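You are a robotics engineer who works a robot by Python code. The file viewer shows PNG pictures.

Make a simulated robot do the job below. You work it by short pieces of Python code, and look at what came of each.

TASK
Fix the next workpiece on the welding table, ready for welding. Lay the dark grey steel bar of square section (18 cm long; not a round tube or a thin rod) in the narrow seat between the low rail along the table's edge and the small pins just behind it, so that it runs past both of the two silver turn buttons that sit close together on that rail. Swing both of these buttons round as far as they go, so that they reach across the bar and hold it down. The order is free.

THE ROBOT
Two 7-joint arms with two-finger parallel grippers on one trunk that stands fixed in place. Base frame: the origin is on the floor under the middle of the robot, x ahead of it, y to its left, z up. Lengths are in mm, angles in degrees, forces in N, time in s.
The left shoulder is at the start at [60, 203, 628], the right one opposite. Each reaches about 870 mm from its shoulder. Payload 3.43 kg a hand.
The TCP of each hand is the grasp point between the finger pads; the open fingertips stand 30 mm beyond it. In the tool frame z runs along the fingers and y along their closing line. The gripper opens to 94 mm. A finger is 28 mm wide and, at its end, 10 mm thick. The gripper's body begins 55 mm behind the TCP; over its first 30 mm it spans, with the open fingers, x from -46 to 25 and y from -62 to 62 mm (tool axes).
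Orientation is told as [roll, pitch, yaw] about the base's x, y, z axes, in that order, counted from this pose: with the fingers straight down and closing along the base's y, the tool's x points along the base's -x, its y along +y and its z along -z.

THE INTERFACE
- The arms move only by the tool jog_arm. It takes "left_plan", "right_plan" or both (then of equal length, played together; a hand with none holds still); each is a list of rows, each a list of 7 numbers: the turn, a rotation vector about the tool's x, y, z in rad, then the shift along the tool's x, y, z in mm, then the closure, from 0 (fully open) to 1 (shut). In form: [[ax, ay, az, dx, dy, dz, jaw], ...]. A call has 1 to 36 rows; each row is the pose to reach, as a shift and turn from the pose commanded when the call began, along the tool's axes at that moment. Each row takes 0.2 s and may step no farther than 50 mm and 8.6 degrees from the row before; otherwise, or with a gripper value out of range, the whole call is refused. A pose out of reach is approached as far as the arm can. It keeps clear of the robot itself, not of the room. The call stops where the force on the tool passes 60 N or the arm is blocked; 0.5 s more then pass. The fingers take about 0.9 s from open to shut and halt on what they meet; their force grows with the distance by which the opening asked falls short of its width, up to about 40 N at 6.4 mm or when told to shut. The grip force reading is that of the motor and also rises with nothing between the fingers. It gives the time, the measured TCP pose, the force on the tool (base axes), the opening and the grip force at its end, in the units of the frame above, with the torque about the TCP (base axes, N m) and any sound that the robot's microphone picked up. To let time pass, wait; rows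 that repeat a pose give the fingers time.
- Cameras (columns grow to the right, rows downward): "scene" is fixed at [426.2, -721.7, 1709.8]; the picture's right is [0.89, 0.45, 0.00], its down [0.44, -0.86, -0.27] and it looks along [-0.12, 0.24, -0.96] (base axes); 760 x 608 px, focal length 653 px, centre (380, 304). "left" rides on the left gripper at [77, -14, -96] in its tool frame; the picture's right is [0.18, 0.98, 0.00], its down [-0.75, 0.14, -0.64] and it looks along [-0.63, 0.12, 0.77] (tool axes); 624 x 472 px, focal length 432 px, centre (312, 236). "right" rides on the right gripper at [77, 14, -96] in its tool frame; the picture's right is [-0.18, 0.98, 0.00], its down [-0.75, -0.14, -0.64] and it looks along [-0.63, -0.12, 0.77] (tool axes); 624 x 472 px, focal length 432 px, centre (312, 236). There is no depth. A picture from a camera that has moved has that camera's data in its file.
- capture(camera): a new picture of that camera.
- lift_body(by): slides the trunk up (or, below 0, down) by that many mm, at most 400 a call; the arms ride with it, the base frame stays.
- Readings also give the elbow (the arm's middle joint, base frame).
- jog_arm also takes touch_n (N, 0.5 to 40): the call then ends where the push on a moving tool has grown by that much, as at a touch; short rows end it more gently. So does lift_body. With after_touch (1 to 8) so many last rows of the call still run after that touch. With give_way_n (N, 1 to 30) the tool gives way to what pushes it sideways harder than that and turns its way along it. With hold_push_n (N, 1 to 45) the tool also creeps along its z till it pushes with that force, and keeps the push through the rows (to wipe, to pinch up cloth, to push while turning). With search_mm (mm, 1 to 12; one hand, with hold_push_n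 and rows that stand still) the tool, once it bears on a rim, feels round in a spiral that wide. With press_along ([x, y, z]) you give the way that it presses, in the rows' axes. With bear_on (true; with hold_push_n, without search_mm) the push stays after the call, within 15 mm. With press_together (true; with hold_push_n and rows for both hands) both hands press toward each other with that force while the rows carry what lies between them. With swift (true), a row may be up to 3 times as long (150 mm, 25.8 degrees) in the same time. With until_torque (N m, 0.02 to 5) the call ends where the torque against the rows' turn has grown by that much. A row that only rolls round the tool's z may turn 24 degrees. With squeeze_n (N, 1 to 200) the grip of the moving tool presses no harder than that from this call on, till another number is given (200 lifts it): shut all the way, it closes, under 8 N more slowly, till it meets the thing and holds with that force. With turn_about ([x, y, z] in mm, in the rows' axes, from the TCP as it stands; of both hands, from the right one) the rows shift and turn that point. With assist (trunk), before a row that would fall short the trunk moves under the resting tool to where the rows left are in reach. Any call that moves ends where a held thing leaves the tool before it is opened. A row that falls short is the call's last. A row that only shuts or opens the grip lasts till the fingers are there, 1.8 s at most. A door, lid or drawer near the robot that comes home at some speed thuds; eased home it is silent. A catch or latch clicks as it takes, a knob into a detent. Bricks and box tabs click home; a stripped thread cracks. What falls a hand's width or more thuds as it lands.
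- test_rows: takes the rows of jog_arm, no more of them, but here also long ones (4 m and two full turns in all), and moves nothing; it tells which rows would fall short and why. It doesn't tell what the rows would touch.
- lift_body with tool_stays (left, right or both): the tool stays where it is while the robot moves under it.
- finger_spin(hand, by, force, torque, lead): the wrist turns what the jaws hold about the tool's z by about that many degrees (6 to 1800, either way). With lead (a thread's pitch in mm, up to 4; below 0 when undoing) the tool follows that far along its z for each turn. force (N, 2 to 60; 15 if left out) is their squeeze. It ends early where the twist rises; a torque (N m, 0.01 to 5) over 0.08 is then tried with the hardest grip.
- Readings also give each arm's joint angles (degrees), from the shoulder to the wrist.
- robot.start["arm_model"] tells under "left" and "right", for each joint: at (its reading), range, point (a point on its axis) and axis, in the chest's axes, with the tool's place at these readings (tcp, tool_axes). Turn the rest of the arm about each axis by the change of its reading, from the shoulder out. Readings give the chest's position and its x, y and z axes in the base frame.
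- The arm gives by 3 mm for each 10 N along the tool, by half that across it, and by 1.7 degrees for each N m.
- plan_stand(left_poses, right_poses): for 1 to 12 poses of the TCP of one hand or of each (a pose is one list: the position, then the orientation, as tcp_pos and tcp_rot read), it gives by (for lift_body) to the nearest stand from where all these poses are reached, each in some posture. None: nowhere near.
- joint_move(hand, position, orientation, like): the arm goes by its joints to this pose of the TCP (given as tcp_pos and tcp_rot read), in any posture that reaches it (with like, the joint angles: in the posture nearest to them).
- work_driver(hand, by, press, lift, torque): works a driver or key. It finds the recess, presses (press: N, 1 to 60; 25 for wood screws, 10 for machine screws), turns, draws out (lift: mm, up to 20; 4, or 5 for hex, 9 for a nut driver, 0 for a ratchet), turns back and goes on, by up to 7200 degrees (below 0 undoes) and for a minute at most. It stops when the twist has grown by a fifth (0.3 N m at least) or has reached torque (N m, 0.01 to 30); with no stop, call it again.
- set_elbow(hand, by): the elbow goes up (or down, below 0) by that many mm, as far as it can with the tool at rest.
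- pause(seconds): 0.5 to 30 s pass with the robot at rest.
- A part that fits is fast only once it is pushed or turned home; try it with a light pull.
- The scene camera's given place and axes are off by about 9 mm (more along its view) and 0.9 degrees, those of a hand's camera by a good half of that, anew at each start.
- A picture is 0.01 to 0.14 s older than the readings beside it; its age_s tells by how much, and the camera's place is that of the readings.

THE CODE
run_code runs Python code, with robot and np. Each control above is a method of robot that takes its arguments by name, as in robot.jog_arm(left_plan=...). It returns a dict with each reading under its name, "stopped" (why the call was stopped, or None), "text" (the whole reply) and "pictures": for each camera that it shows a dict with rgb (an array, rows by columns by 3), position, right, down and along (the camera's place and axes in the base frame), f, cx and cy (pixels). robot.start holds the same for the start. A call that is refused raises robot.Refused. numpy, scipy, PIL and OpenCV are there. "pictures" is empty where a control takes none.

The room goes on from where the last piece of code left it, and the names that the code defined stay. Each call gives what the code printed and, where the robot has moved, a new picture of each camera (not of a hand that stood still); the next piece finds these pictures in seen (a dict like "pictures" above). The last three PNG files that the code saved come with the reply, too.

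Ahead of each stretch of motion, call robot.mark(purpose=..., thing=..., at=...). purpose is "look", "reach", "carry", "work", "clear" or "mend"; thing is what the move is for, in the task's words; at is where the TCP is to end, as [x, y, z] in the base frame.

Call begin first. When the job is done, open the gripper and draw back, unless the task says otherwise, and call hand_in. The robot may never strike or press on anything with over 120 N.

Request:
begin()

```text
The code runs in /workdir/runs/start0.
time_s: 0.0
left_tcp_pos: [309.3, -49.8, 884.3]
left_tcp_rot: [0.2, 0.0, 0.0]
left_contact_force: [-0.1, 0.1, -0.3]
left_wrist_torque: [-0.01, -0.02, -0.02]
left_grip_width: 94.0
left_gripper_force: 0.0
left_joint angles: [-58.3, 19.4, -0.7, 70.4, -10.8, 107.0, 56.0]
left_elbow: [136.0, 191.5, 964.7]
right_tcp_pos: [298.8, -338.3, 884.4]
right_tcp_rot: [0.2, 0.1, -0.1]
right_contact_force: [0.6, -0.7, 0.3]
right_wrist_torque: [0.01, -0.02, -0.02]
right_grip_width: 94.0
right_gripper_force: 0.1
right_joint angles: [1.5, -14.0, 6.4, 84.6, -19.7, 109.8, -2.0]
right_elbow: [9.9, -313.8, 952.2]
trunk travel left (down, up): [-183.0, 67.0]
chest position: [-0.1, -0.4, 627.5]
chest axes: [[1.0, 0.0, -0.0012], [0.0, 1.0, 0.001], [0.0012, -0.001, 1.0]]
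at 0 s; pictures: scene, right, left
```

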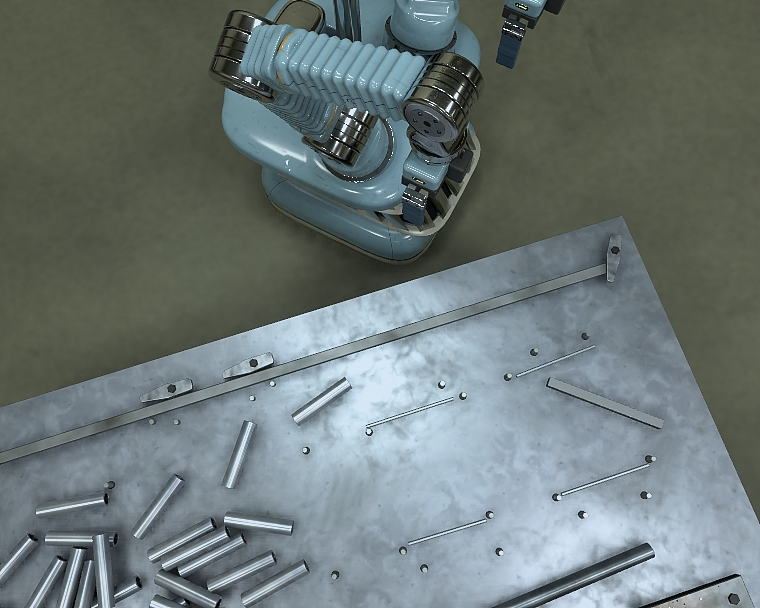

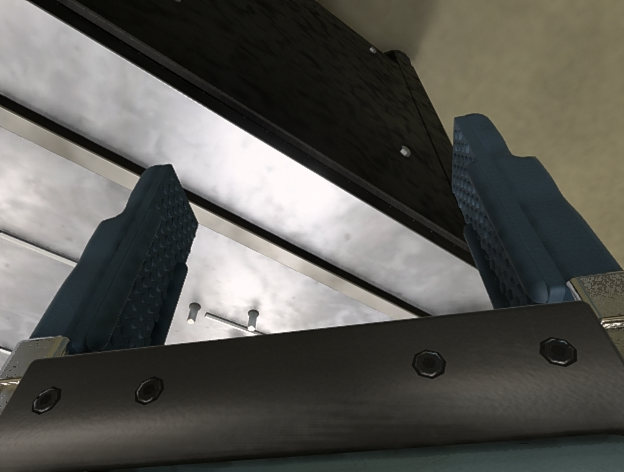

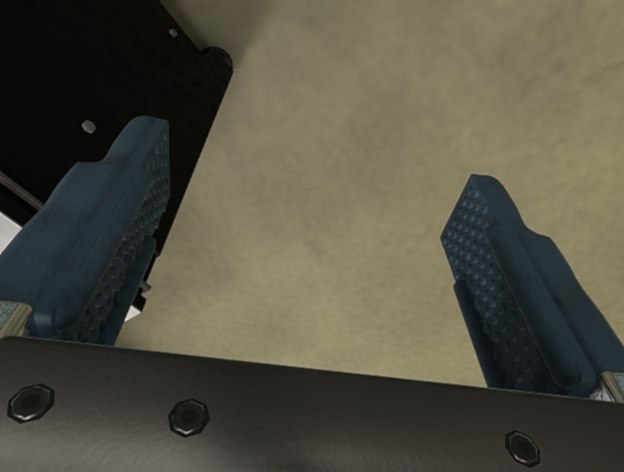

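```python
from PIL import Image
import cv2
S=robot.start
print(S.keys())
for k,p in S['pictures'].items():
    print(k,{a:b for a,b in p.items() if a!='rgb'})
print(S['arm_model'])
def crop(p,box,sc,name):
    im=Image.fromarray(p['rgb'] if isinstance(p,dict) else p).crop(box)
    im=im.resize((im.width*sc,im.height*sc),Image.BICUBIC); im.save(name)
sc0=S['pictures']['scene']
crop(sc0,(120,330,320,450),6,'a.png')
crop(sc0,(500,320,700,460),6,'b.png')
crop(sc0,(560,200,660,300),8,'c.png')
```

```text
dict_keys(['stopped', 'text', 'time_s', 'left_tcp_pos', 'left_tcp_rot', 'left_contact_force', 'left_wrist_torque', 'left_grip_width', 'left_gripper_force', 'left_joint angles', 'left_elbow', 'right_tcp_pos', 'right_tcp_rot', 'right_contact_force', 'right_wrist_torque', 'right_grip_width', 'right_gripper_force', 'right_joint angles', 'right_elbow', 'trunk travel left (down, up)', 'chest position', 'chest axes', 'pictures', 'arm_model'])
scene {'position': array([ 426.2, -721.7, 1709.8]), 'right': array([0.8909, 0.4543, 0.    ]), 'down': array([ 0.4374, -0.8578, -0.27  ]), 'along': array([-0.1227,  0.2405, -0.9629]), 'f': 653.2, 'cx': 380.0, 'cy': 304.0, 'age_s': 0.086}
right {'position': array([ 223.4, -323.4,  982.6]), 'right': array([0.1852, 0.9827, 0.0021]), 'down': array([ 0.7539, -0.1434,  0.6411]), 'along': array([ 0.6303, -0.1172, -0.7674]), 'f': 431.8, 'cx': 312.0, 'cy': 236.0, 'age_s': 0.077}
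left {'position': array([232.4, -63.9, 981.5]), 'right': array([-0.1834,  0.9831,  0.0011]), 'down': array([0.7545, 0.14  , 0.6412]), 'along': array([ 0.6302,  0.1183, -0.7674]), 'f': 431.8, 'cx': 312.0, 'cy': 236.0, 'age_s': 0.085}
{'left': {'at': [-58.32, 19.45, -0.72, 70.37, -10.84, 107.01, 55.96], 'range': [[-129.0, 129.0], [-84.0, 118.0], [-147.0, 147.0], [2.0, 147.0], [-164.0, 164.0], [-115.0, 115.0], [-172.0, 172.0]], 'point': [[59.4, 147.8, -151.1], [59.2, 203.5, 0.9], [77.1, 209.5, 102.1], [137.3, 192.0, 336.9], [191.3, 124.2, 401.0], [306.5, -46.4, 464.4], [306.6, -46.5, 394.4]], 'axis': [[-0.0012, 0.3439, 0.939], [0.8512, 0.4932, -0.1796], [-0.1737, -0.0582, -0.9831], [0.8449, 0.5041, -0.1791], [-0.5349, 0.7921, -0.2941], [0.8286, 0.5598, 0.0006], [-0.0015, 0.0011, 1.0]], 'slides': [False, False, False, False, False, False, False], 'tcp': [306.8, -46.6, 259.4], 'tool_axes': [[-1.0, -0.0001, -0.0015], [-0.0001, 1.0, -0.001], [0.0015, -0.0011, -1.0]]}, 'right': {'at': [1.49, -13.97, 6.38, 84.6, -19.66, 109.85, -1.97], 'range': [[-129.0, 129.0], [-84.0, 118.0], [-147.0, 147.0], [2.0, 147.0], [-164.0, 164.0], [-115.0, 115.0], [-172.0, 172.0]], 'point': [[59.4, -146.8, -150.8], [59.2, -202.2, 1.3], [34.3, -235.7, 95.4], [11.3, -314.1, 324.3], [94.4, -329.1, 391.2], [296.8, -336.0, 464.6], [296.9, -336.1, 394.6]], 'axis': [[0.0012, 0.3419, -0.9397], [0.0256, 0.9394, 0.3418], [-0.2425, -0.3259, 0.9138], [-0.0823, 0.9454, 0.3153], [0.9396, -0.0319, 0.3409], [0.0344, 0.9994, -0.0011], [0.0015, -0.0011, -1.0]], 'slides': [False, False, False, False, False, False, False], 'tcp': [297.1, -336.2, 259.6], 'tool_axes': [[-1.0, 0.0001, -0.0015], [0.0001, 1.0, -0.0011], [0.0015, -0.0011, -1.0]]}}
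at 0 s; pictures: a.png, b.png, c.png
```

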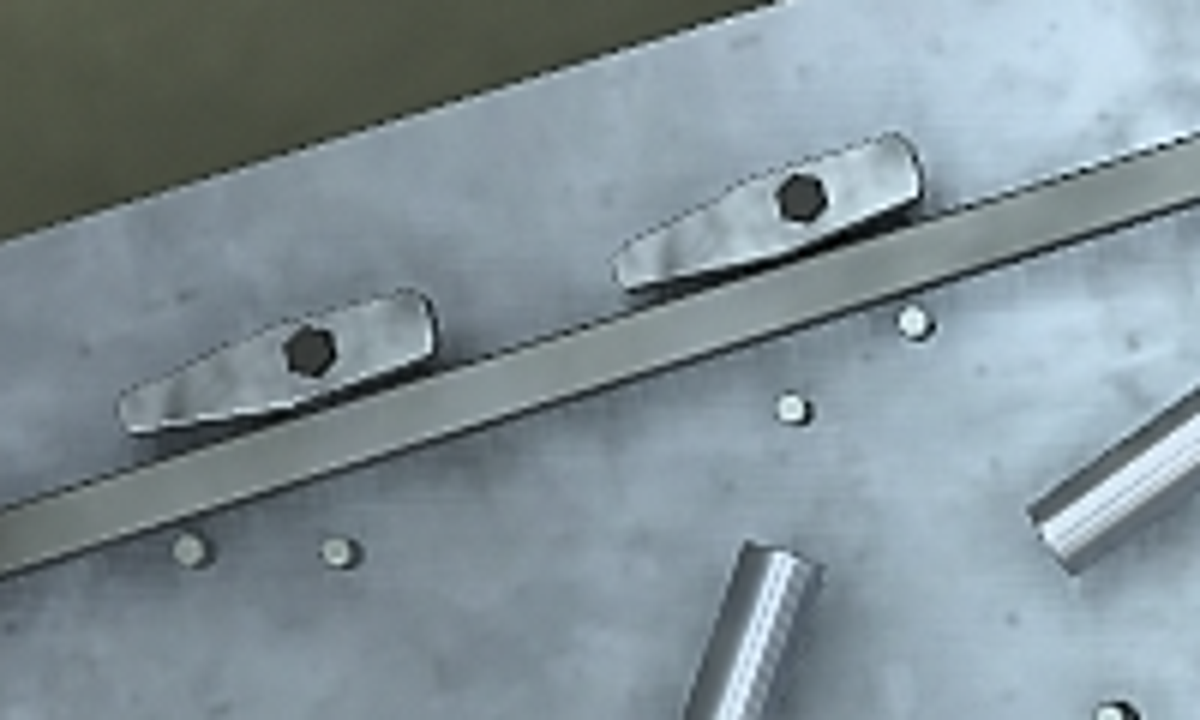

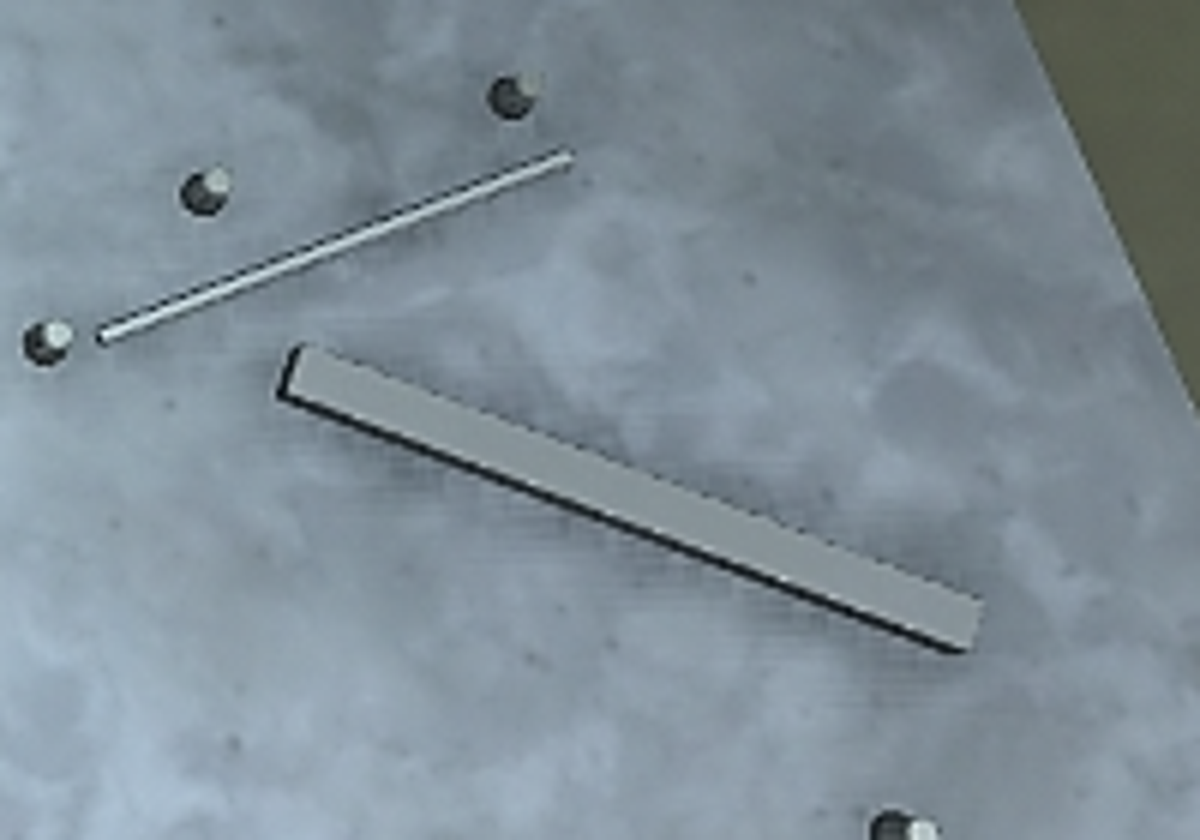

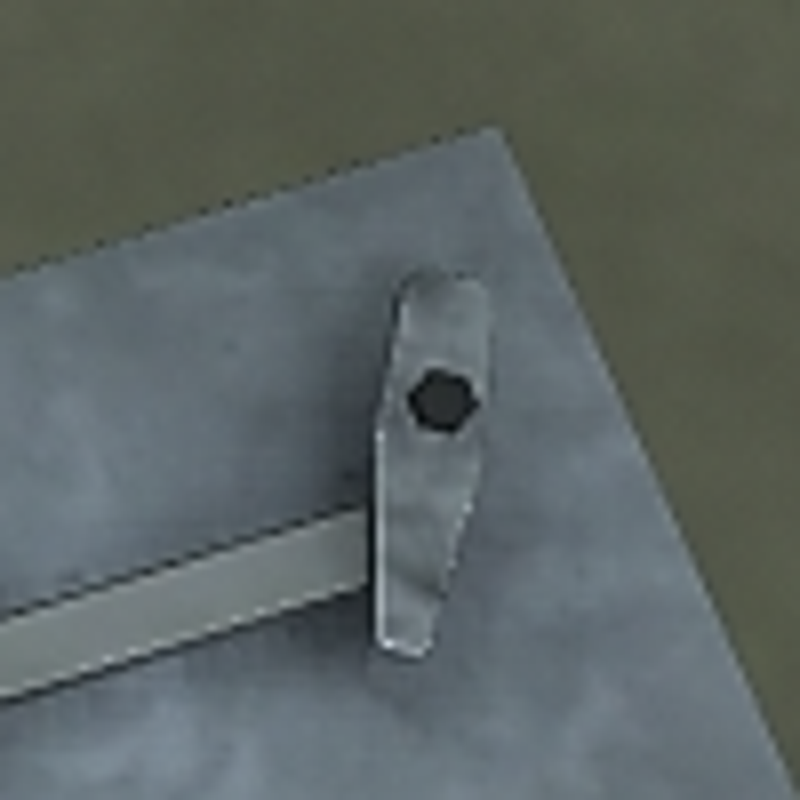

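```python
def ray(p,u,v):
    d=np.array(p['along'])+np.array(p['right'])*(u-p['cx'])/p['f']+np.array(p['down'])*(v-p['cy'])/p['f']
    return np.array(p['position'],float),d/np.linalg.norm(d)
def onz(p,u,v,z):
    o,d=ray(p,u,v); return o+d*(z-o[2])/d[2]
def proj(p,X):
    q=np.array(X,float)-p['position']; a=q@p['along']
    return np.array([p['cx']+p['f']*(q@p['right'])/a,p['cy']+p['f']*(q@p['down'])/a])
def tri(obs):
    A=np.zeros((3,3));b=np.zeros(3)
    for p,u,v in obs:
        o,d=ray(p,u,v);M=np.eye(3)-np.outer(d,d);A+=M;b+=M@o
    X=np.linalg.solve(A,b)
    return X,[proj(p,X)-[u,v] for p,u,v in obs]
np.set_printoptions(precision=1,suppress=True)
B=lambda x,y:(500+x/6-.5,320+y/6-.5)
A_=lambda x,y:(120+x/6-.5,330+y/6-.5)
for z in (650,700,720,750,780):
    a=onz(sc0,*B(295,369),z);b=onz(sc0,*B(977,626),z)
    print(z,a,b,np.linalg.norm(a-b), np.linalg.norm(onz(sc0,*B(303,345),z)-onz(sc0,*B(287,393),z)))
r0=S['pictures']['right']; l0=S['pictures']['left']
crop(r0,(0,80,320,380),4,'a.png')
crop(sc0,(280,300,620,520),4,'b.png')
```

```text
650 [ 595.5 -448.2  650. ] [ 784.8 -429.1  650. ] 190.3065845031144 14.13538026810923
700 [ 587.5 -461.1  700. ] [ 767.9 -442.9  700. ] 181.32816477754773 13.468491219793124
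720 [ 584.3 -466.3  720. ] [ 761.2 -448.5  720. ] 177.7367968873208 13.201735600466574
750 [ 579.5 -474.   750. ] [ 751.  -456.7  750. ] 172.34974505198076 12.80160217147697
780 [ 574.7 -481.8  780. ] [ 740.9 -465.   780. ] 166.96269321664062 12.401468742487197
at 0 s; pictures: a.png, b.png
```

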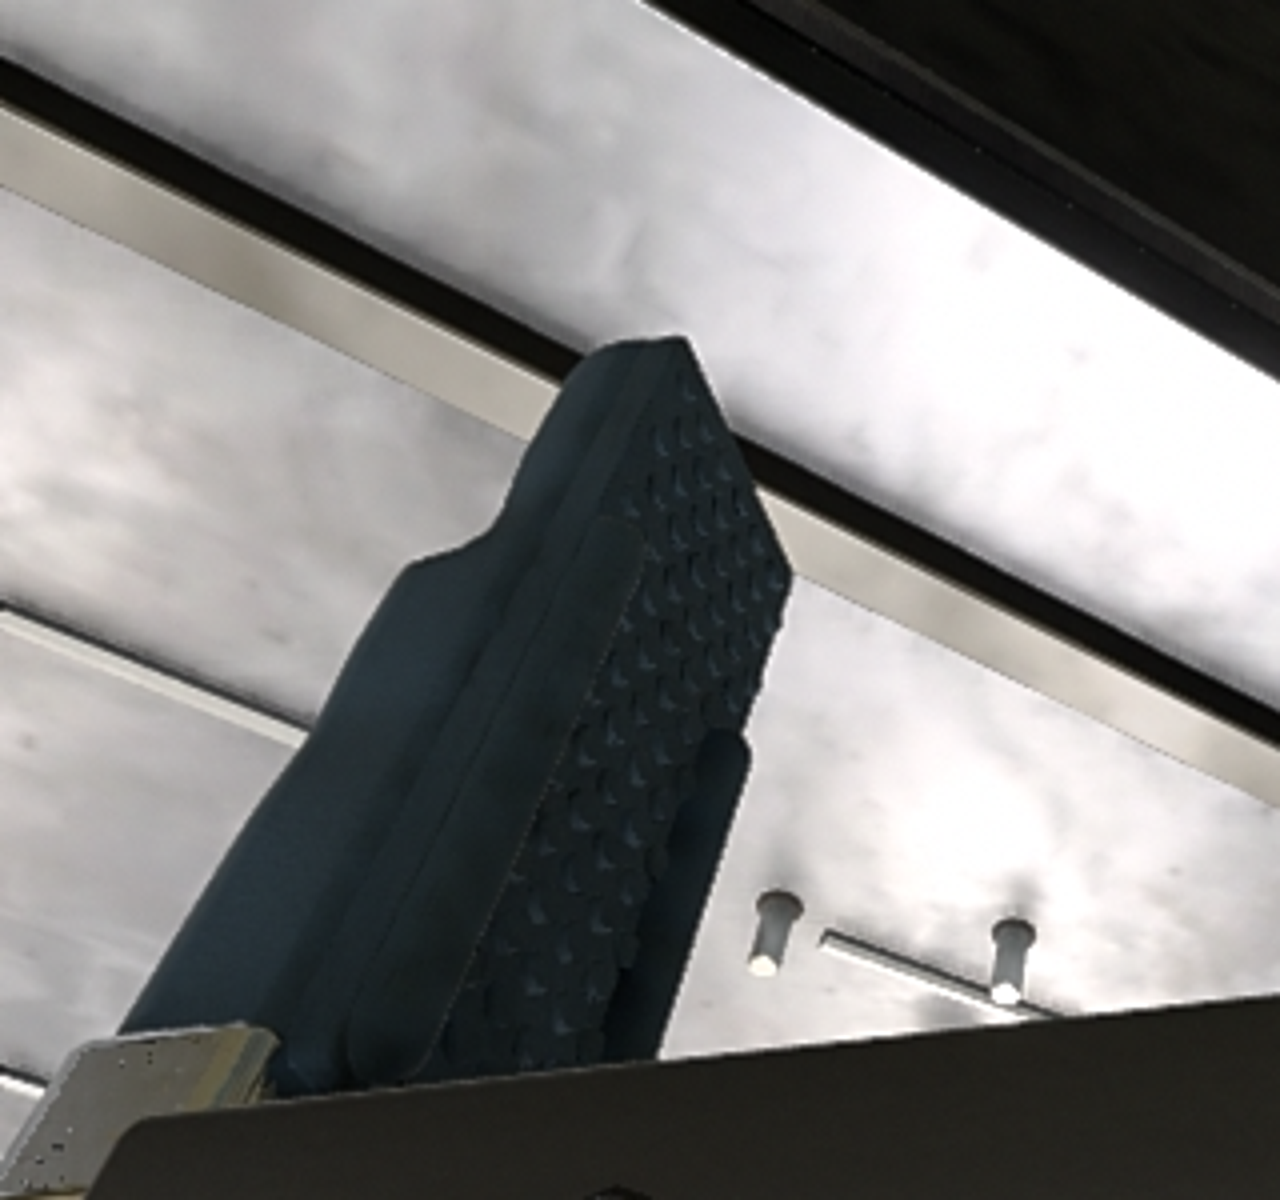

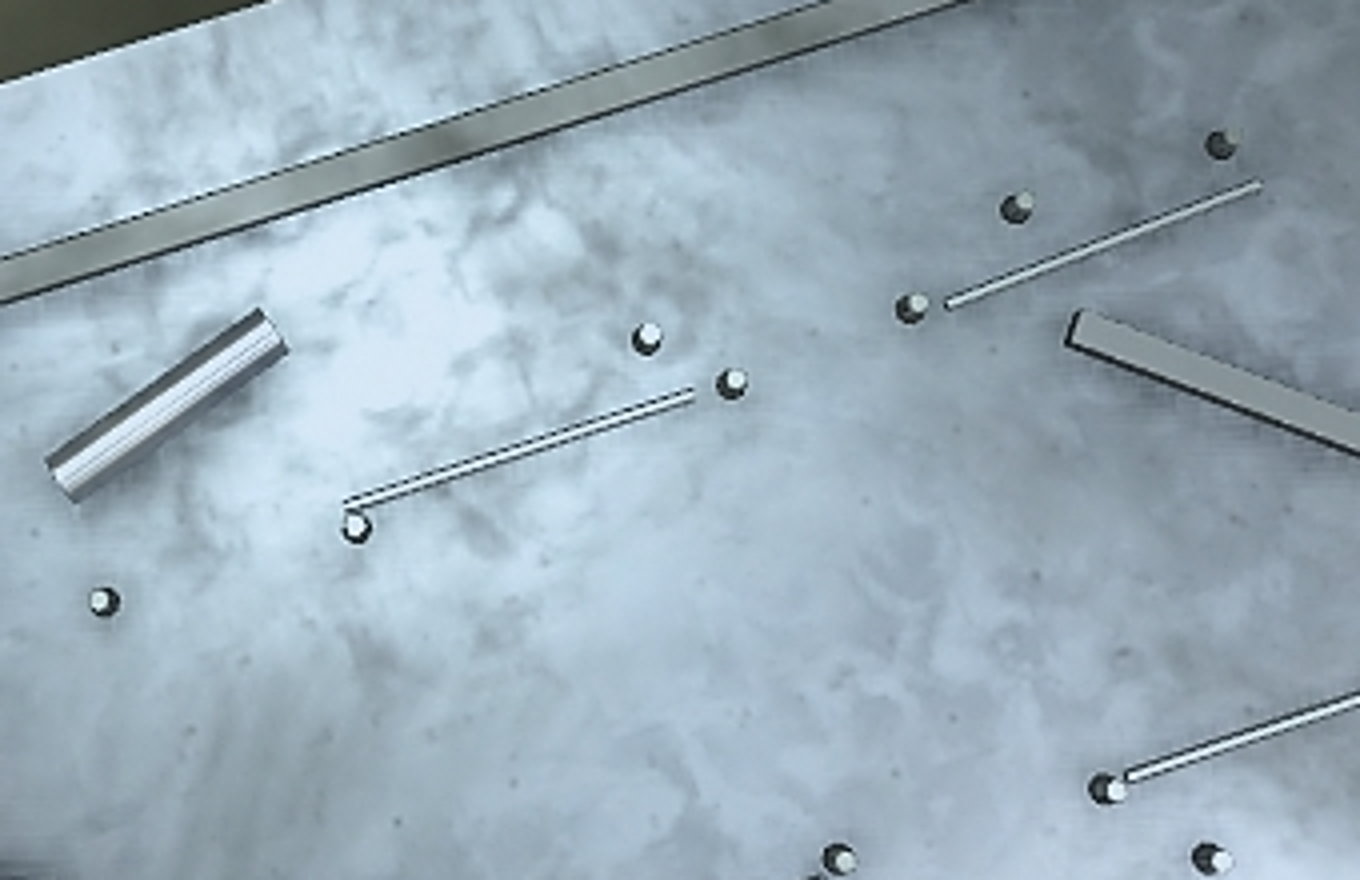

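```python
Ra=lambda x,y:(x/4-.5,80+y/4-.5); Sb=lambda x,y:(280+x/4-.5,300+y/4-.5)
print(tri([(r0,*Ra(779,906)),(sc0,*Sb(910,309))]))
print(tri([(r0,*Ra(1013,933)),(sc0,*Sb(1016,209))]))
print(tri([(r0,*Ra(764,966)),(sc0,*Sb(918,302))]))
print(tri([(r0,*Ra(1006,994)),(sc0,*Sb(1025,201))]))
print(tri([(r0,*Ra(822,941)),(sc0,*Sb(947,305))]))
for z in (700,710):
  print(z)
  for n,(x,y) in dict(piv1=(310,351),piv2=(802,197),tip1=(122,415),tail1=(432,318),tip2=(617,272),tail2=(915,163),p1=(189,550),p2=(338,551),p3=(792,408),p4=(912,321),railTa=(0,513),railTb=(1200,133),railBa=(0,577),railBb=(1200,200),ea=(0,243),eb=(780,0)).items():
    print(n,onz(sc0,*A_(x,y),z))
```

```text
(array([ 522.4, -490.5,  705. ]), [array([5.6, 3.3]), array([-3.8,  1.6])])
(array([ 543.4, -436.7,  704.9]), [array([6.1, 3.4]), array([-4. ,  2.2])])
(array([ 522.6, -490.7,  723.1]), [array([5.4, 3.1]), array([-3.6,  1.5])])
(array([ 543.5, -437.1,  723.2]), [array([5.8, 3.2]), array([-3.7,  2.1])])
(array([ 534.4, -483.3,  707.3]), [array([5.5, 3.2]), array([-3.8,  1.7])])
700
piv1 [  70.6 -736.9  700. ]
piv2 [ 163.6 -644.3  700. ]
tip1 [  36.3 -772.9  700. ]
tail1 [  94.2 -715.3  700. ]
tip2 [ 130.7 -683.2  700. ]
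tail2 [ 185.5 -623.   700. ]
p1 [  70.2 -794.2  700. ]
p2 [ 104.1 -777.2  700. ]
p3 [ 188.9 -693.1  700. ]
p4 [ 205.3 -659.5  700. ]
railTa [  22.1 -808.2  700. ]
railTb [ 248.1 -582.1  700. ]
railBa [  31.  -821.8  700. ]
railBb [ 256.6 -597.8  700. ]
ea [ -16.2 -749.6  700. ]
eb [ 132.  -601.1  700. ]
710
piv1 [  74.2 -736.8  710. ]
piv2 [ 166.2 -645.   710. ]
tip1 [  40.2 -772.4  710. ]
tail1 [  97.5 -715.4  710. ]
tip2 [ 133.7 -683.6  710. ]
tail2 [ 187.9 -624.   710. ]
p1 [  73.7 -793.5  710. ]
p2 [ 107.3 -776.6  710. ]
p3 [ 191.3 -693.4  710. ]
p4 [ 207.5 -660.1  710. ]
railTa [  26.1 -807.4  710. ]
railTb [ 249.9 -583.5  710. ]
railBa [  34.9 -820.8  710. ]
railBb [ 258.3 -599.   710. ]
ea [ -11.8 -749.3  710. ]
eb [ 134.9 -602.3  710. ]
at 0 s; pictures: none, as the robot has not moved
```

```python
from scipy.spatial.transform import Rotation as Rot
U=np.array([1,1,0])/2**.5; N=np.array([1,-1,0])/2**.5; Z=np.array([0,0,1.])
st=lambda X:np.array([X@U,X@N,X[2]])
g=r0['rgb'].astype(float).mean(2)
for col in (10,100,220,300,400):
    c=g[:,col-1:col+2].mean(1); d=np.diff(c)
    idx=[i for i in range(1,330) if abs(d[i])>6 and abs(d[i])>=abs(d[i-1]) and abs(d[i])>abs(d[i+1])]
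    print(col,[(i+.5,round(d[i]),st(onz(r0,col,i+.5,700))[1].round(1)) for i in idx])
print(st(r0['position']))
R0=np.diag([-1.,1,-1])
def Rof(rpy): return Rot.from_euler('xyz',rpy,degrees=True).as_matrix()@R0
def rpyof(R): return Rot.from_matrix(R@R0.T).as_euler('xyz',degrees=True)
bd=np.array([np.cos(np.radians(5.8)),np.sin(np.radians(5.8)),0])
for off in (0,15,30,45):
  for tilt in (0,5,10,15,20,25,30):
    R=Rof([0,-tilt,5.8]); tip=np.array([678,-452,706])-off*bd
    P=tip-30*R[:,2]
    r=robot.plan_stand(right_poses=[list(P)+[0,-tilt,5.8], list(P+[0,0,40])+[0,-tilt,5.8]])
    print(off,tilt,R[:,2].round(2),r['text'][:120].replace('\n',' '))
```

```text
10 [(91.5, -10, np.float64(590.9)), (93.5, -10, np.float64(592.3)), (98.5, -41, np.float64(596.0)), (111.5, 67, np.float64(605.9)), (131.5, 24, np.float64(622.0)), (224.5, -6, np.float64(712.4)), (226.5, -9, np.float64(714.7)), (228.5, -13, np.float64(717.0)), (231.5, -25, np.float64(720.6)), (233.5, -37, np.float64(722.9)), (235.5, 81, np.float64(725.3)), (240.5, -16, np.float64(731.3))]
100 [(14.5, 14, np.float64(510.3)), (17.5, 9, np.float64(511.9)), (19.5, -9, np.float64(513.0)), (26.5, -20, np.float64(516.9)), (43.5, 66, np.float64(526.7)), (139.5, -17, np.float64(592.4)), (145.5, -38, np.float64(597.1)), (156.5, 63, np.float64(606.2)), (175.5, 18, np.float64(622.6)), (221.5, -37, np.float64(667.2))]
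220 [(89.5, 13, np.float64(511.0)), (93.5, -7, np.float64(513.4)), (100.5, -7, np.float64(517.8)), (102.5, 10, np.float64(519.0)), (115.5, 94, np.float64(527.4)), (196.5, -7, np.float64(588.6)), (201.5, -21, np.float64(593.0)), (206.5, -63, np.float64(597.4)), (217.5, 66, np.float64(607.5)), (219.5, -7, np.float64(609.4)), (233.5, 38, np.float64(622.9)), (302.5, -6, np.float64(701.9)), (313.5, -17, np.float64(716.8)), (316.5, -77, np.float64(721.0)), (318.5, 75, np.float64(723.8)), (320.5, 50, np.float64(726.6))]
300 [(139.5, 16, np.float64(511.5)), (142.5, -10, np.float64(513.5)), (148.5, -7, np.float64(517.5)), (163.5, 97, np.float64(528.0)), (232.5, -10, np.float64(583.8)), (239.5, -8, np.float64(590.3)), (243.5, -17, np.float64(594.1)), (247.5, -61, np.float64(598.0)), (257.5, 90, np.float64(607.9)), (272.5, 23, np.float64(623.5)), (329.5, -103, np.float64(693.1))]
400 [(50.5, -24, np.float64(424.9)), (53.5, 9, np.float64(426.3)), (149.5, 33, np.float64(477.1)), (152.5, -31, np.float64(478.9)), (201.5, 17, np.float64(512.0)), (204.5, -6, np.float64(514.2)), (210.5, -11, np.float64(518.7)), (223.5, 61, np.float64(528.8)), (292.5, -17, np.float64(592.1)), (298.5, -54, np.float64(598.5)), (307.5, 59, np.float64(608.5)), (319.5, -86, np.float64(622.4))]
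[-70.7 386.6 982.6]
0 0 [ 0.  0. -1.] by: None
0 5 [ 0.1  0.  -1. ] by: None
0 10 [ 0.2  0.  -1. ] by: None
0 15 [ 0.3  0.  -1. ] by: None
0 20 [ 0.3  0.  -0.9] by: None
0 25 [ 0.4  0.  -0.9] by: None
0 30 [ 0.5  0.1 -0.9] by: None
15 0 [ 0.  0. -1.] by: None
15 5 [ 0.1  0.  -1. ] by: None
15 10 [ 0.2  0.  -1. ] by: None
15 15 [ 0.3  0.  -1. ] by: None
15 20 [ 0.3  0.  -0.9] by: None
15 25 [ 0.4  0.  -0.9] by: None
15 30 [ 0.5  0.1 -0.9] by: None
30 0 [ 0.  0. -1.] by: None
30 5 [ 0.1  0.  -1. ] by: None
30 10 [ 0.2  0.  -1. ] by: None
30 15 [ 0.3  0.  -1. ] by: None
30 20 [ 0.3  0.  -0.9] by: None
30 25 [ 0.4  0.  -0.9] by: None
30 30 [ 0.5  0.1 -0.9] by: 0.0
45 0 [ 0.  0. -1.] by: None
45 5 [ 0.1  0.  -1. ] by: None
45 10 [ 0.2  0.  -1. ] by: None
45 15 [ 0.3  0.  -1. ] by: None
45 20 [ 0.3  0.  -0.9] by: None
45 25 [ 0.4  0.  -0.9] by: None
45 30 [ 0.5  0.1 -0.9] by: 0.0
at 0 s; pictures: scene
```

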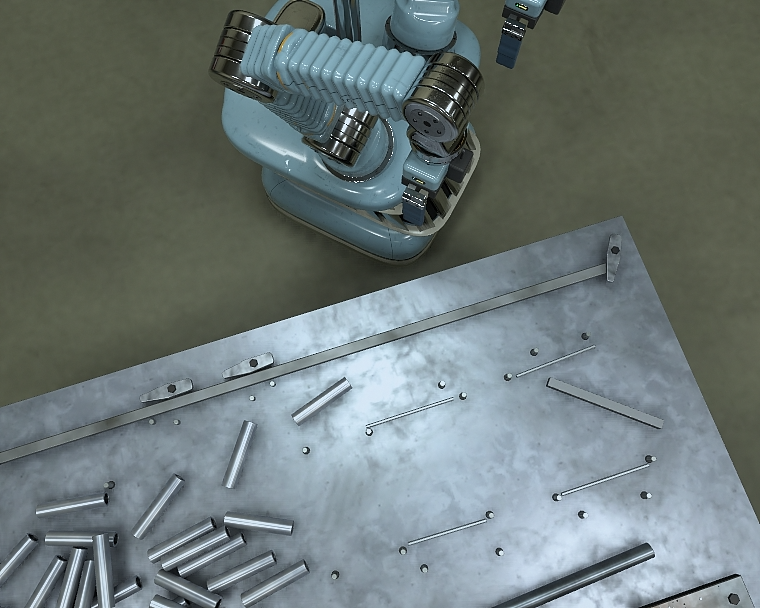

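```python
from scipy.optimize import least_squares
AM=S['arm_model']['right']
def fk(q,chest=np.array([0,0,627.5]),allp=False):
    R=np.eye(3);t=np.zeros(3);pts=[]
    for i in range(7):
        p=np.array(AM['point'][i]);a=np.array(AM['axis'][i]);a=a/np.linalg.norm(a)
        pts.append(R@p+t+chest)
        Ri=Rot.from_rotvec(a*np.radians(q[i]-AM['at'][i])).as_matrix()
        t=R@(p-Ri@p)+t;R=R@Ri
    P=R@np.array(AM['tcp'])+t+chest; Rt=R@np.array(AM['tool_axes']).T
    return (P,Rt,pts) if allp else (P,Rt)
lo,hi=np.array(AM['range']).T
def ik(P,R,q0,cz=627.5):
    def f(q):
        p,r=fk(q,np.array([0,0,cz]))
        return np.r_[p-P,300*Rot.from_matrix(r@R.T).as_rotvec(),0.01*(q-q0)]
    s=least_squares(f,np.clip(q0,lo+.1,hi-.1),bounds=(lo,hi)); return s.x,np.linalg.norm(s.fun[:6])
q0=np.array(AM['at'])
cur={'P':np.array(S['right_tcp_pos']),'R':Rof(S['right_tcp_rot'])}
def row(P,R,j,base=None):
    b=base or cur
    return list(Rot.from_matrix(b['R'].T@R).as_rotvec())+list(b['R'].T@(np.array(P)-b['P']))+[j]
for off in (0,20):
  for tilt in (15,20,25,30,35,40,45):
    R=Rof([0,-tilt,5.8]); tip=np.array([678,-452,712])-off*bd
    P=tip-30*R[:,2]
    print(off,tilt,[ (q.round(0).tolist(),round(e,1)) for q,e in (ik(P,R,q0),ik(P,R,q0,690))])
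    print('    ',robot.test_rows(right_plan=[row(P,R,0)])['text'][:400].replace('\n',' | '))
```

```text
0 15 [([15.0, 51.0, 11.0, 13.0, -24.0, 96.0, -25.0], np.float64(20.0)), ([17.0, 51.0, 7.0, 21.0, -19.0, 89.0, -25.0], np.float64(0.0))]
     right hand would fall short: row 1 (row 1: the arm is stretched; short by 41.0 mm and 2.0 degrees; no clear posture reaches the last pose from here; it does with the tool turned by [3.0, -30.0, 0.0] degrees about the base axes; with assist the robot looks for a place from which the rows are in reach)
0 20 [([16.0, 50.0, 9.0, 13.0, -20.0, 93.0, -26.0], np.float64(5.2)), ([20.0, 41.0, 8.0, 41.0, -17.0, 74.0, -23.0], np.float64(0.0))]
     right hand would fall short: row 1 (row 1: the arm is stretched; short by 8.0 mm and 0.0 degrees; the last pose is in reach with the trunk moved by 50.0 mm; with assist the robot looks for a place from which the rows are in reach)
0 25 [([18.0, 40.0, 9.0, 34.0, -16.0, 78.0, -24.0], np.float64(0.0)), ([22.0, 36.0, 9.0, 51.0, -15.0, 64.0, -23.0], np.float64(0.0))]
     every row is in reach
0 30 [([21.0, 33.0, 9.0, 47.0, -13.0, 67.0, -24.0], np.float64(0.0)), ([24.0, 32.0, 9.0, 60.0, -12.0, 55.0, -24.0], np.float64(0.0))]
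     every row is in reach
0 35 [([23.0, 29.0, 10.0, 56.0, -10.0, 58.0, -26.0], np.float64(0.0)), ([26.0, 29.0, 11.0, 67.0, -9.0, 47.0, -27.0], np.float64(0.0))]
     every row is in reach
0 40 [([25.0, 25.0, 11.0, 64.0, -6.0, 49.0, -28.0], np.float64(0.0)), ([29.0, 27.0, 13.0, 73.0, -6.0, 39.0, -30.0], np.float64(0.0))]
     every row is in reach
0 45 [([28.0, 23.0, 13.0, 70.0, -2.0, 41.0, -32.0], np.float64(0.0)), ([34.0, 25.0, 17.0, 78.0, -3.0, 32.0, -34.0], np.float64(0.0))]
     every row is in reach
20 15 [([15.0, 50.0, 9.0, 13.0, -22.0, 98.0, -26.0], np.float64(7.3)), ([19.0, 42.0, 7.0, 39.0, -18.0, 80.0, -23.0], np.float64(0.0))]
     right hand would fall short: row 1 (row 1: the arm is stretched; short by 13.0 mm and 0.0 degrees; the last pose is in reach with the trunk moved by 50.0 mm; with assist the robot looks for a place from which the rows are in reach)
20 20 [([18.0, 40.0, 8.0, 31.0, -17.0, 85.0, -24.0], np.float64(0.0)), ([21.0, 36.0, 8.0, 50.0, -16.0, 70.0, -23.0], np.float64(0.0))]
     every row is in reach
20 25 [([20.0, 33.0, 8.0, 45.0, -14.0, 73.0, -24.0], np.float64(0.0)), ([23.0, 32.0, 8.0, 59.0, -14.0, 61.0, -24.0], np.float64(0.0))]
     every row is in reach
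20 30 [([22.0, 29.0, 9.0, 55.0, -11.0, 64.0, -25.0], np.float64(0.0)), ([25.0, 28.0, 9.0, 66.0, -11.0, 53.0, -26.0], np.float64(0.0))]
     every row is in reach
20 35 [([24.0, 25.0, 9.0, 63.0, -8.0, 55.0, -27.0], np.float64(0.0)), ([27.0, 25.0, 10.0, 72.0, -8.0, 45.0, -28.0], np.float64(0.0))]
     every row is in reach
20 40 [([26.0, 22.0, 10.0, 69.0, -4.0, 47.0, -30.0], np.float64(0.0)), ([31.0, 23.0, 12.0, 78.0, -4.0, 37.0, -32.0], np.float64(0.0))]
     every row is in reach
20 45 [([29.0, 19.0, 11.0, 75.0, 1.0, 40.0, -35.0], np.float64(0.0)), ([35.0, 22.0, 16.0, 83.0, 1.0, 30.0, -37.0], np.float64(0.0))]
     every row is in reach
at 0 s; pictures: scene
```

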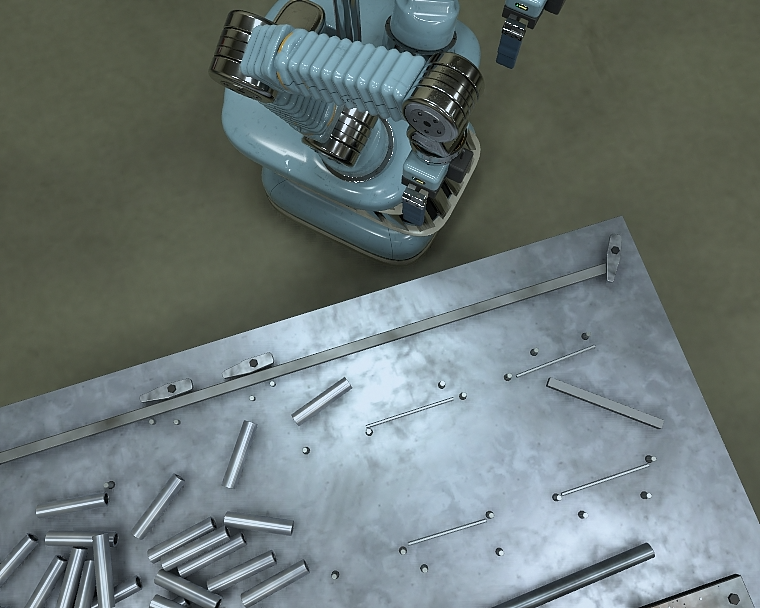

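```python
crop(r0,(100,140,240,360),5,'a.png'); crop(r0,(430,90,600,320),5,'b.png')
def tool_cam(p,P,R):
    return dict(position=R.T@(p['position']-P),right=R.T@p['right'],down=R.T@p['down'],along=R.T@p['along'],f=p['f'],cx=p['cx'],cy=p['cy'])
tc=tool_cam(r0,cur['P'],cur['R']); 
with np.printoptions(precision=4): print(tc)
def ony(p,u,v,y):
    o,d=ray(p,u,v); return o+d*(y-o[1])/d[1]
for u,v,y in [(171,164,-47),(198,223,-47),(455,117,47),(452,184,47)]: print(ony(tc,u,v,y))
xy=lambda s,t,z: s*U+t*N+z*Z
for off,tilt in ((15,15),(20,12),(25,10),(30,10),(30,8),(35,5)):
    R=Rof([0,-tilt,5.8]); tip=np.array([682,-457,712])-off*bd; P=tip-30*R[:,2]
    q,e=ik(P,R,q0,692); q2,e2=ik(P+[-30,0,50],R,q,692)
    R=Rof([0,-tilt,45]); P=xy(-415-off,612,720)-30*R[:,2]
    q3,e3=ik(P,R,q,692);q4,e4=ik(P+[0,0,40],R,q,692)
    print(off,tilt,q,round(e,1),q2,round(e2,1),'\n    ',q3,round(e3,1),q4,round(e4,1))
for s in (-470,-339):
    for yaw in (45,90,135,-45,-135):
        print(s,yaw,ik(xy(s,572,748),Rof([0,0,yaw]),q3,692))
```

```text
{'position': array([ 75.5972,  15.1106, -98.0161]), 'right': array([-0.1835,  0.983 ,  0.001 ]), 'down': array([-0.753 , -0.1398, -0.6429]), 'along': array([-0.6318, -0.1188,  0.7659]), 'f': 431.8, 'cx': 312.0, 'cy': 236.0}
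[  9.  -47.   32.1]
[-17.5 -47.   32.3]
[12.5 47.  24.6]
[-12.8  47.   26.1]
15 15 [ 18.7  45.6   7.3  31.7 -18.7  83.5 -24. ] 0.0 [ 18.3  38.9   7.5  35.2 -18.5  86.8 -23.9] 0.0 
     [  89.8   23.1    5.9   48.7    7.3   98.1 -129.8] 0.0 [  91.4   25.4   10.9   37.4    4.6  107.  -127. ] 0.0
20 12 [ 17.6  50.    6.6  22.7 -19.9  90.6 -25.2] 0.0 [ 17.3  42.2   6.8  28.5 -19.7  92.8 -24.7] 0.0 
     [  87.6   21.8    2.8   50.4    6.4   95.7 -130.2] 0.0 [  89.4   23.8    7.5   39.6    4.   104.4 -127.9] 0.0
25 10 [ 16.8  54.5   6.1  13.2 -20.8  97.  -26.8] 0.4 [ 16.7  44.3   6.3  24.1 -20.5  96.8 -25.4] 0.0 
     [  86.2   21.3    1.    51.     5.6   94.3 -130.5] 0.0 [  88.3   23.2    5.6   40.4    3.4  102.9 -128.5] 0.0
30 10 [ 17.7  49.    6.2  24.4 -20.3  91.7 -25.1] 0.0 [ 17.3  41.6   6.4  29.4 -20.1  94.3 -24.7] 0.0 
     [  87.8   22.2    2.9   49.4    4.8   95.  -130.5] 0.0 [  89.6   24.4    7.7   38.2    2.2  104.  -128.4] 0.0
30 8 [ 16.7  54.8   6.6  12.7 -22.2  98.8 -26.9] 2.9 [ 16.1  48.    6.6  16.5 -22.2 102.2 -26.8] 0.0 
     [  85.7   20.8    0.6   51.7    4.2   92.8 -130.4] 0.0 [  87.7   22.6    5.    41.3    2.   101.4 -128.7] 0.0
35 5 [ 16.5  54.9   7.4  12.7 -24.4 101.  -26.7] 8.1 [ 15.8  50.1   9.   12.6 -26.2 106.3 -27.3] 4.8 
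     [  84.4   19.6   -0.4   53.6    2.1   90.1 -130.1] 0.0 [  86.3   21.1    3.5   43.6    0.3   98.5 -128.8] 0.0
-470 45 (array([  86.6,   12.7,   -2. ,   65.6,   -0.1,   81.7, -133.5]), np.float64(0.0009863609157073712))
-470 90 (array([ 111.7,   14.3,   32.3,   65.6,  -10.6,   82.3, -172. ]), np.float64(0.007434239504988225))
-470 135 (array([ 129. ,   59.3,  127.6,   76.9,  -81.7,  115. , -172. ]), np.float64(43.112378779082846))
-470 -45 (array([ 79.1,  12.9, -12.1,  65.6,   2.8,  81.8, -45.4]), np.float64(0.002604974919526919))
-470 -135 (array([ 70.5,  13.6, -24. ,  65.6,   6.4,  82. ,  42.4]), np.float64(0.005066078312272194))
-339 45 (array([  78.5,   -1.3,    6.3,   88.7,   -6.2,   73.7, -116.4]), np.float64(0.0020274103470117673))
-339 90 (array([  77.9,   -1.3,    5.7,   88.7,   -6.2,   73.7, -161.4]), np.float64(0.002075826286417191))
-339 135 (array([ 129. ,   53. ,  125.2,   88.7,  -68.4,  111. , -160.8]), np.float64(0.008356752416851881))
-339 -45 (array([ 79.7,  -1.3,   7.4,  88.7,  -6.1,  73.7, -26.5]), np.float64(0.003901117264616724))
-339 -135 (array([80.9, -1.3,  8.6, 88.7, -6.1, 73.7, 63.5]), np.float64(0.0064637042959476455))
at 0 s; pictures: a.png, b.png
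```

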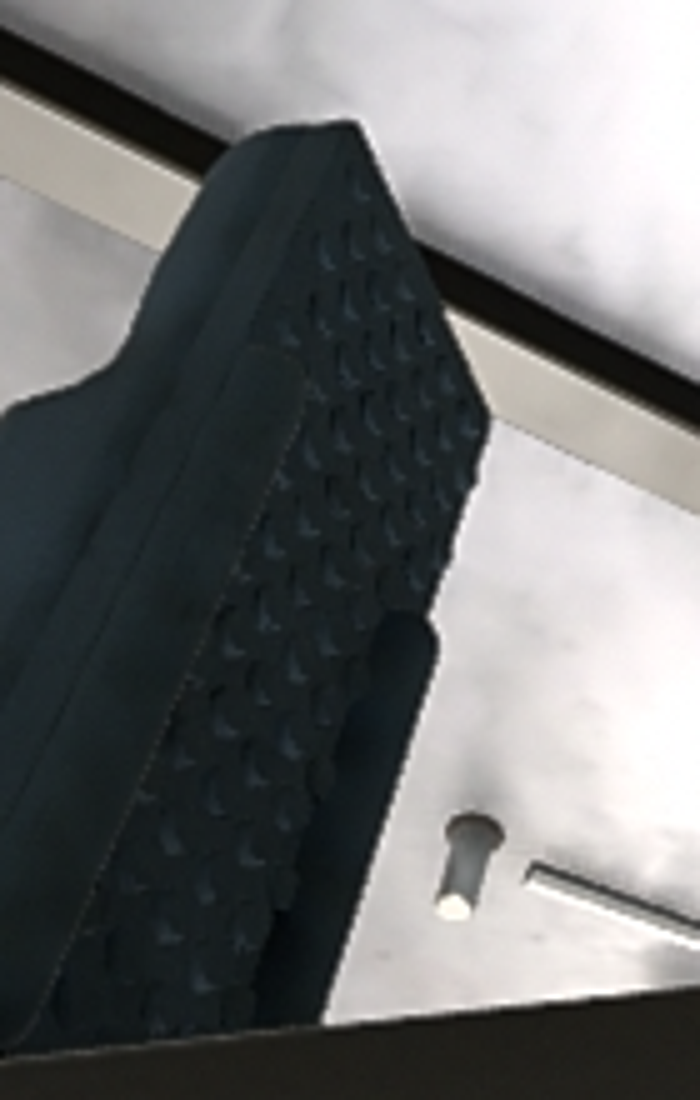

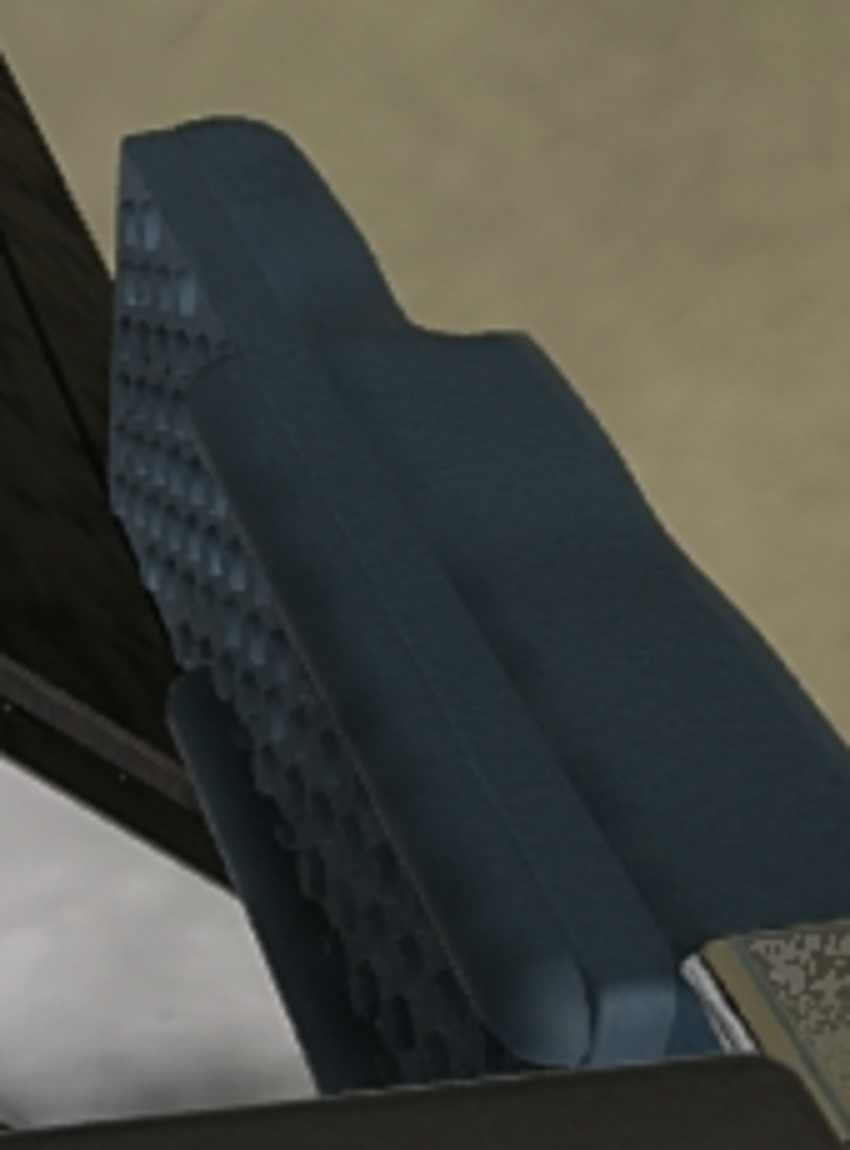

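```python
from scipy.spatial.transform import Slerp
from scipy.interpolate import CubicSpline
LOG=[('start',S)]
def upd(r,name=None,show=True):
    cur['P']=np.array(r['right_tcp_pos'],float);cur['R']=Rof(r['right_tcp_rot']);cur['w']=r['right_grip_width']
    LOG.append((name,r))
    if show:
        print('stopped:',r['stopped'])
        print('\n'.join(l for l in r['text'].split('\n') if not l.startswith('left')))
cur['j']=0.
jaw=lambda w:float(np.clip(1-w/94,0,1))
def ease(n):
    x=np.arange(1,n+1)/n; return x*x*(3-2*x)
def path(P1,R1,j1,n,ctrl=()):
    pts=np.array([cur['P'],*ctrl,P1],float); sl=Slerp([0,1],Rot.from_matrix([cur['R'],R1])); rows=[]
    for e in ease(n):
        p=pts.copy()
        while len(p)>1: p=p[:-1]*(1-e)+p[1:]*e
        rows.append([float(v) for v in row(p[0],sl(min(e,1)).as_matrix(),cur['j']+(j1-cur['j'])*e)])
    return rows
def steps(rows):
    a=np.array([[0]*7]+rows); d=np.diff(a,axis=0)
    return np.linalg.norm(d[:,3:6],axis=1).max(),np.degrees(np.linalg.norm(d[:,:3],axis=1).max())
def go(rows,name=None,**k):
    r=robot.jog_arm(right_plan=rows,**k);cur['j']=rows[-1][6];upd(r,name);return r
Rg=Rof([0,-15,5.8]); tip=np.array([682,-457,712.])-22*bd; Pg=tip-30*Rg[:,2]
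Ppre=Pg+np.array([0,0,55])-25*bd
robot.mark(purpose='reach',thing='dark grey square steel bar',at=[float(v) for v in Pg])
r=robot.lift_body(by=65,tool_stays='both');upd(r,'lift')
rows=path(Ppre,Rg,jaw(42),12,ctrl=[Ppre+[-60,10,50]])
t=robot.test_rows(right_plan=rows)['text'];print(steps(rows),t,Ppre)
if 'every row' in t: r=go(rows,'pre')
```

```text
stopped: None
time_s: 1.5
right_tcp_pos: [298.3, -338.6, 884.9]
right_tcp_rot: [0.2, 0.2, -0.1]
right_contact_force: [0.5, -0.3, -0.4]
right_wrist_torque: [0.0, 0.02, -0.03]
right_grip_width: 94.0
right_gripper_force: 0.1
right_joint angles: [2.7, -17.7, 3.4, 99.6, -19.1, 97.9, -2.1]
right_elbow: [-7.3, -314.6, 1015.3]
trunk travel left (down, up): [-248.0, 2.0]
chest position: [1.4, -0.0, 692.1]
chest axes: [[1.0, 0.0, -0.0011], [0.0, 1.0, 0.001], [0.0011, -0.001, 1.0]]
(np.float64(51.9923814817556), np.float64(2.0174579715123393)) every row is in reach [ 627.5 -462.5  796. ]
Traceback (most recent call last):
  File "code7", line 33, in <module>
    if 'every row' in t: r=go(rows,'pre')
                           ~~^^^^^^^^^^^^
  File "code7", line 26, in go
    r=robot.jog_arm(right_plan=rows,**k);cur['j']=rows[-1][6];upd(r,name);return r
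Refused: row 4 steps farther than a row can; nothing moved
at 2 s; pictures: scene
```

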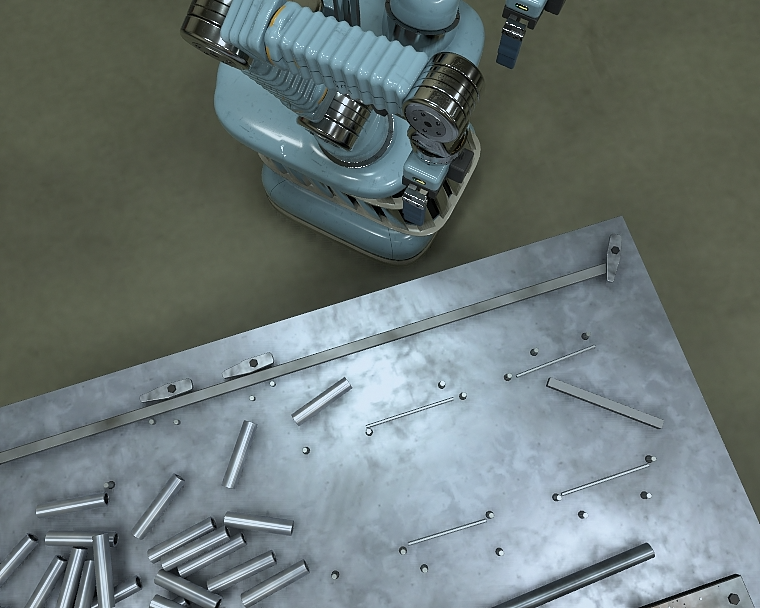

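```python
rows=path(Ppre,Rg,jaw(42),15,ctrl=[Ppre+[-60,10,50]])
print(steps(rows))
r=go(rows,'pre')
```

```text
(np.float64(41.7554996522997), np.float64(1.626636767460868))
stopped: None
time_s: 5.5
right_tcp_pos: [629.8, -460.5, 798.8]
right_tcp_rot: [-0.4, -15.2, 6.2]
right_contact_force: [0.2, -0.5, -1.0]
right_wrist_torque: [0.0, 0.04, -0.02]
right_grip_width: 42.8
right_gripper_force: 0.1
right_joint angles: [14.4, 38.3, -2.5, 34.1, -11.5, 87.4, -26.4]
right_elbow: [291.8, -345.8, 904.2]
right joints allow a turn about the tool's z of: [210.0, -150.0]
trunk travel left (down, up): [-248.0, 2.0]
chest position: [1.0, -0.3, 691.7]
chest axes: [[1.0, 0.0, -0.0022], [0.0, 1.0, 0.0012], [0.0022, -0.0012, 1.0]]
at 6 s; pictures: scene, right
```

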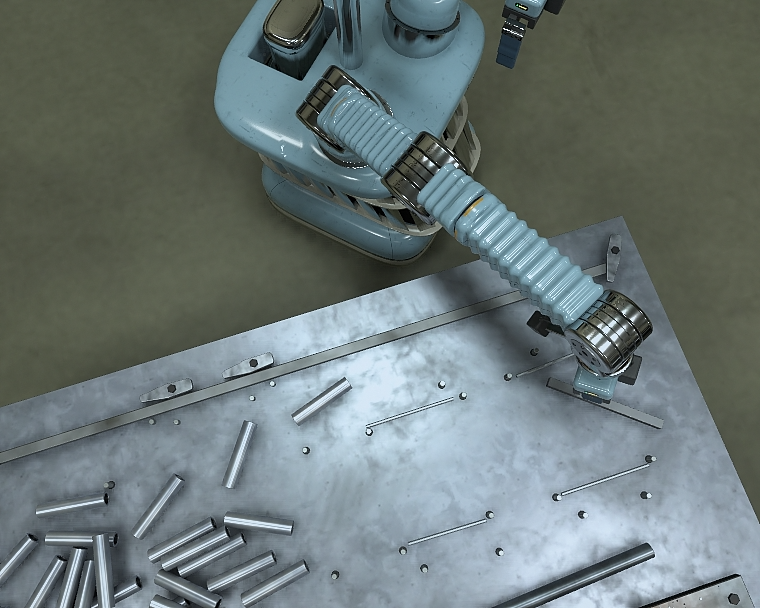

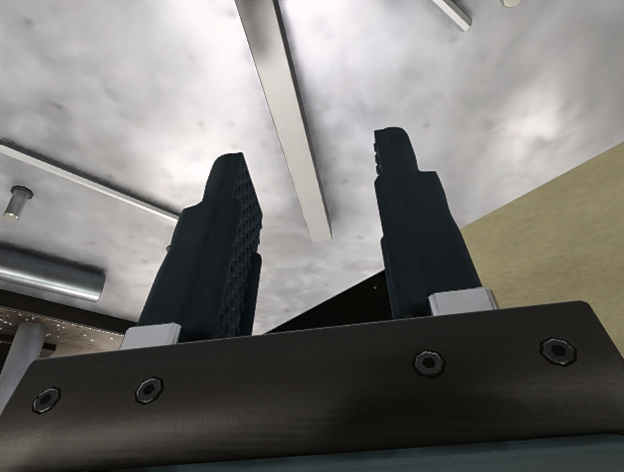

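```python
r1=seen['right'];sc1=seen['scene'];P1=cur['P'].copy();R1=cur['R'].copy()
with np.printoptions(precision=4): print(tool_cam(r1,P1,R1))
def cropg(p,box,sc,name,g=1.0):
    a=(255*(p['rgb']/255.)**g).astype(np.uint8); crop(a,box,sc,name)
cropg(r1,(190,110,430,270),6,'a.png',0.7)
cropg(r1,(220,0,540,100),4,'b.png')
cropg(r1,(0,120,200,320),5,'c.png')
```

```text
{'position': array([ 75.8442,  14.2807, -98.0129]), 'right': array([-0.1858,  0.9826, -0.0018]), 'down': array([-0.7537, -0.1438, -0.6414]), 'along': array([-0.6304, -0.118 ,  0.7672]), 'f': 431.8, 'cx': 312.0, 'cy': 236.0}
at 6 s; pictures: a.png, b.png, c.png
```

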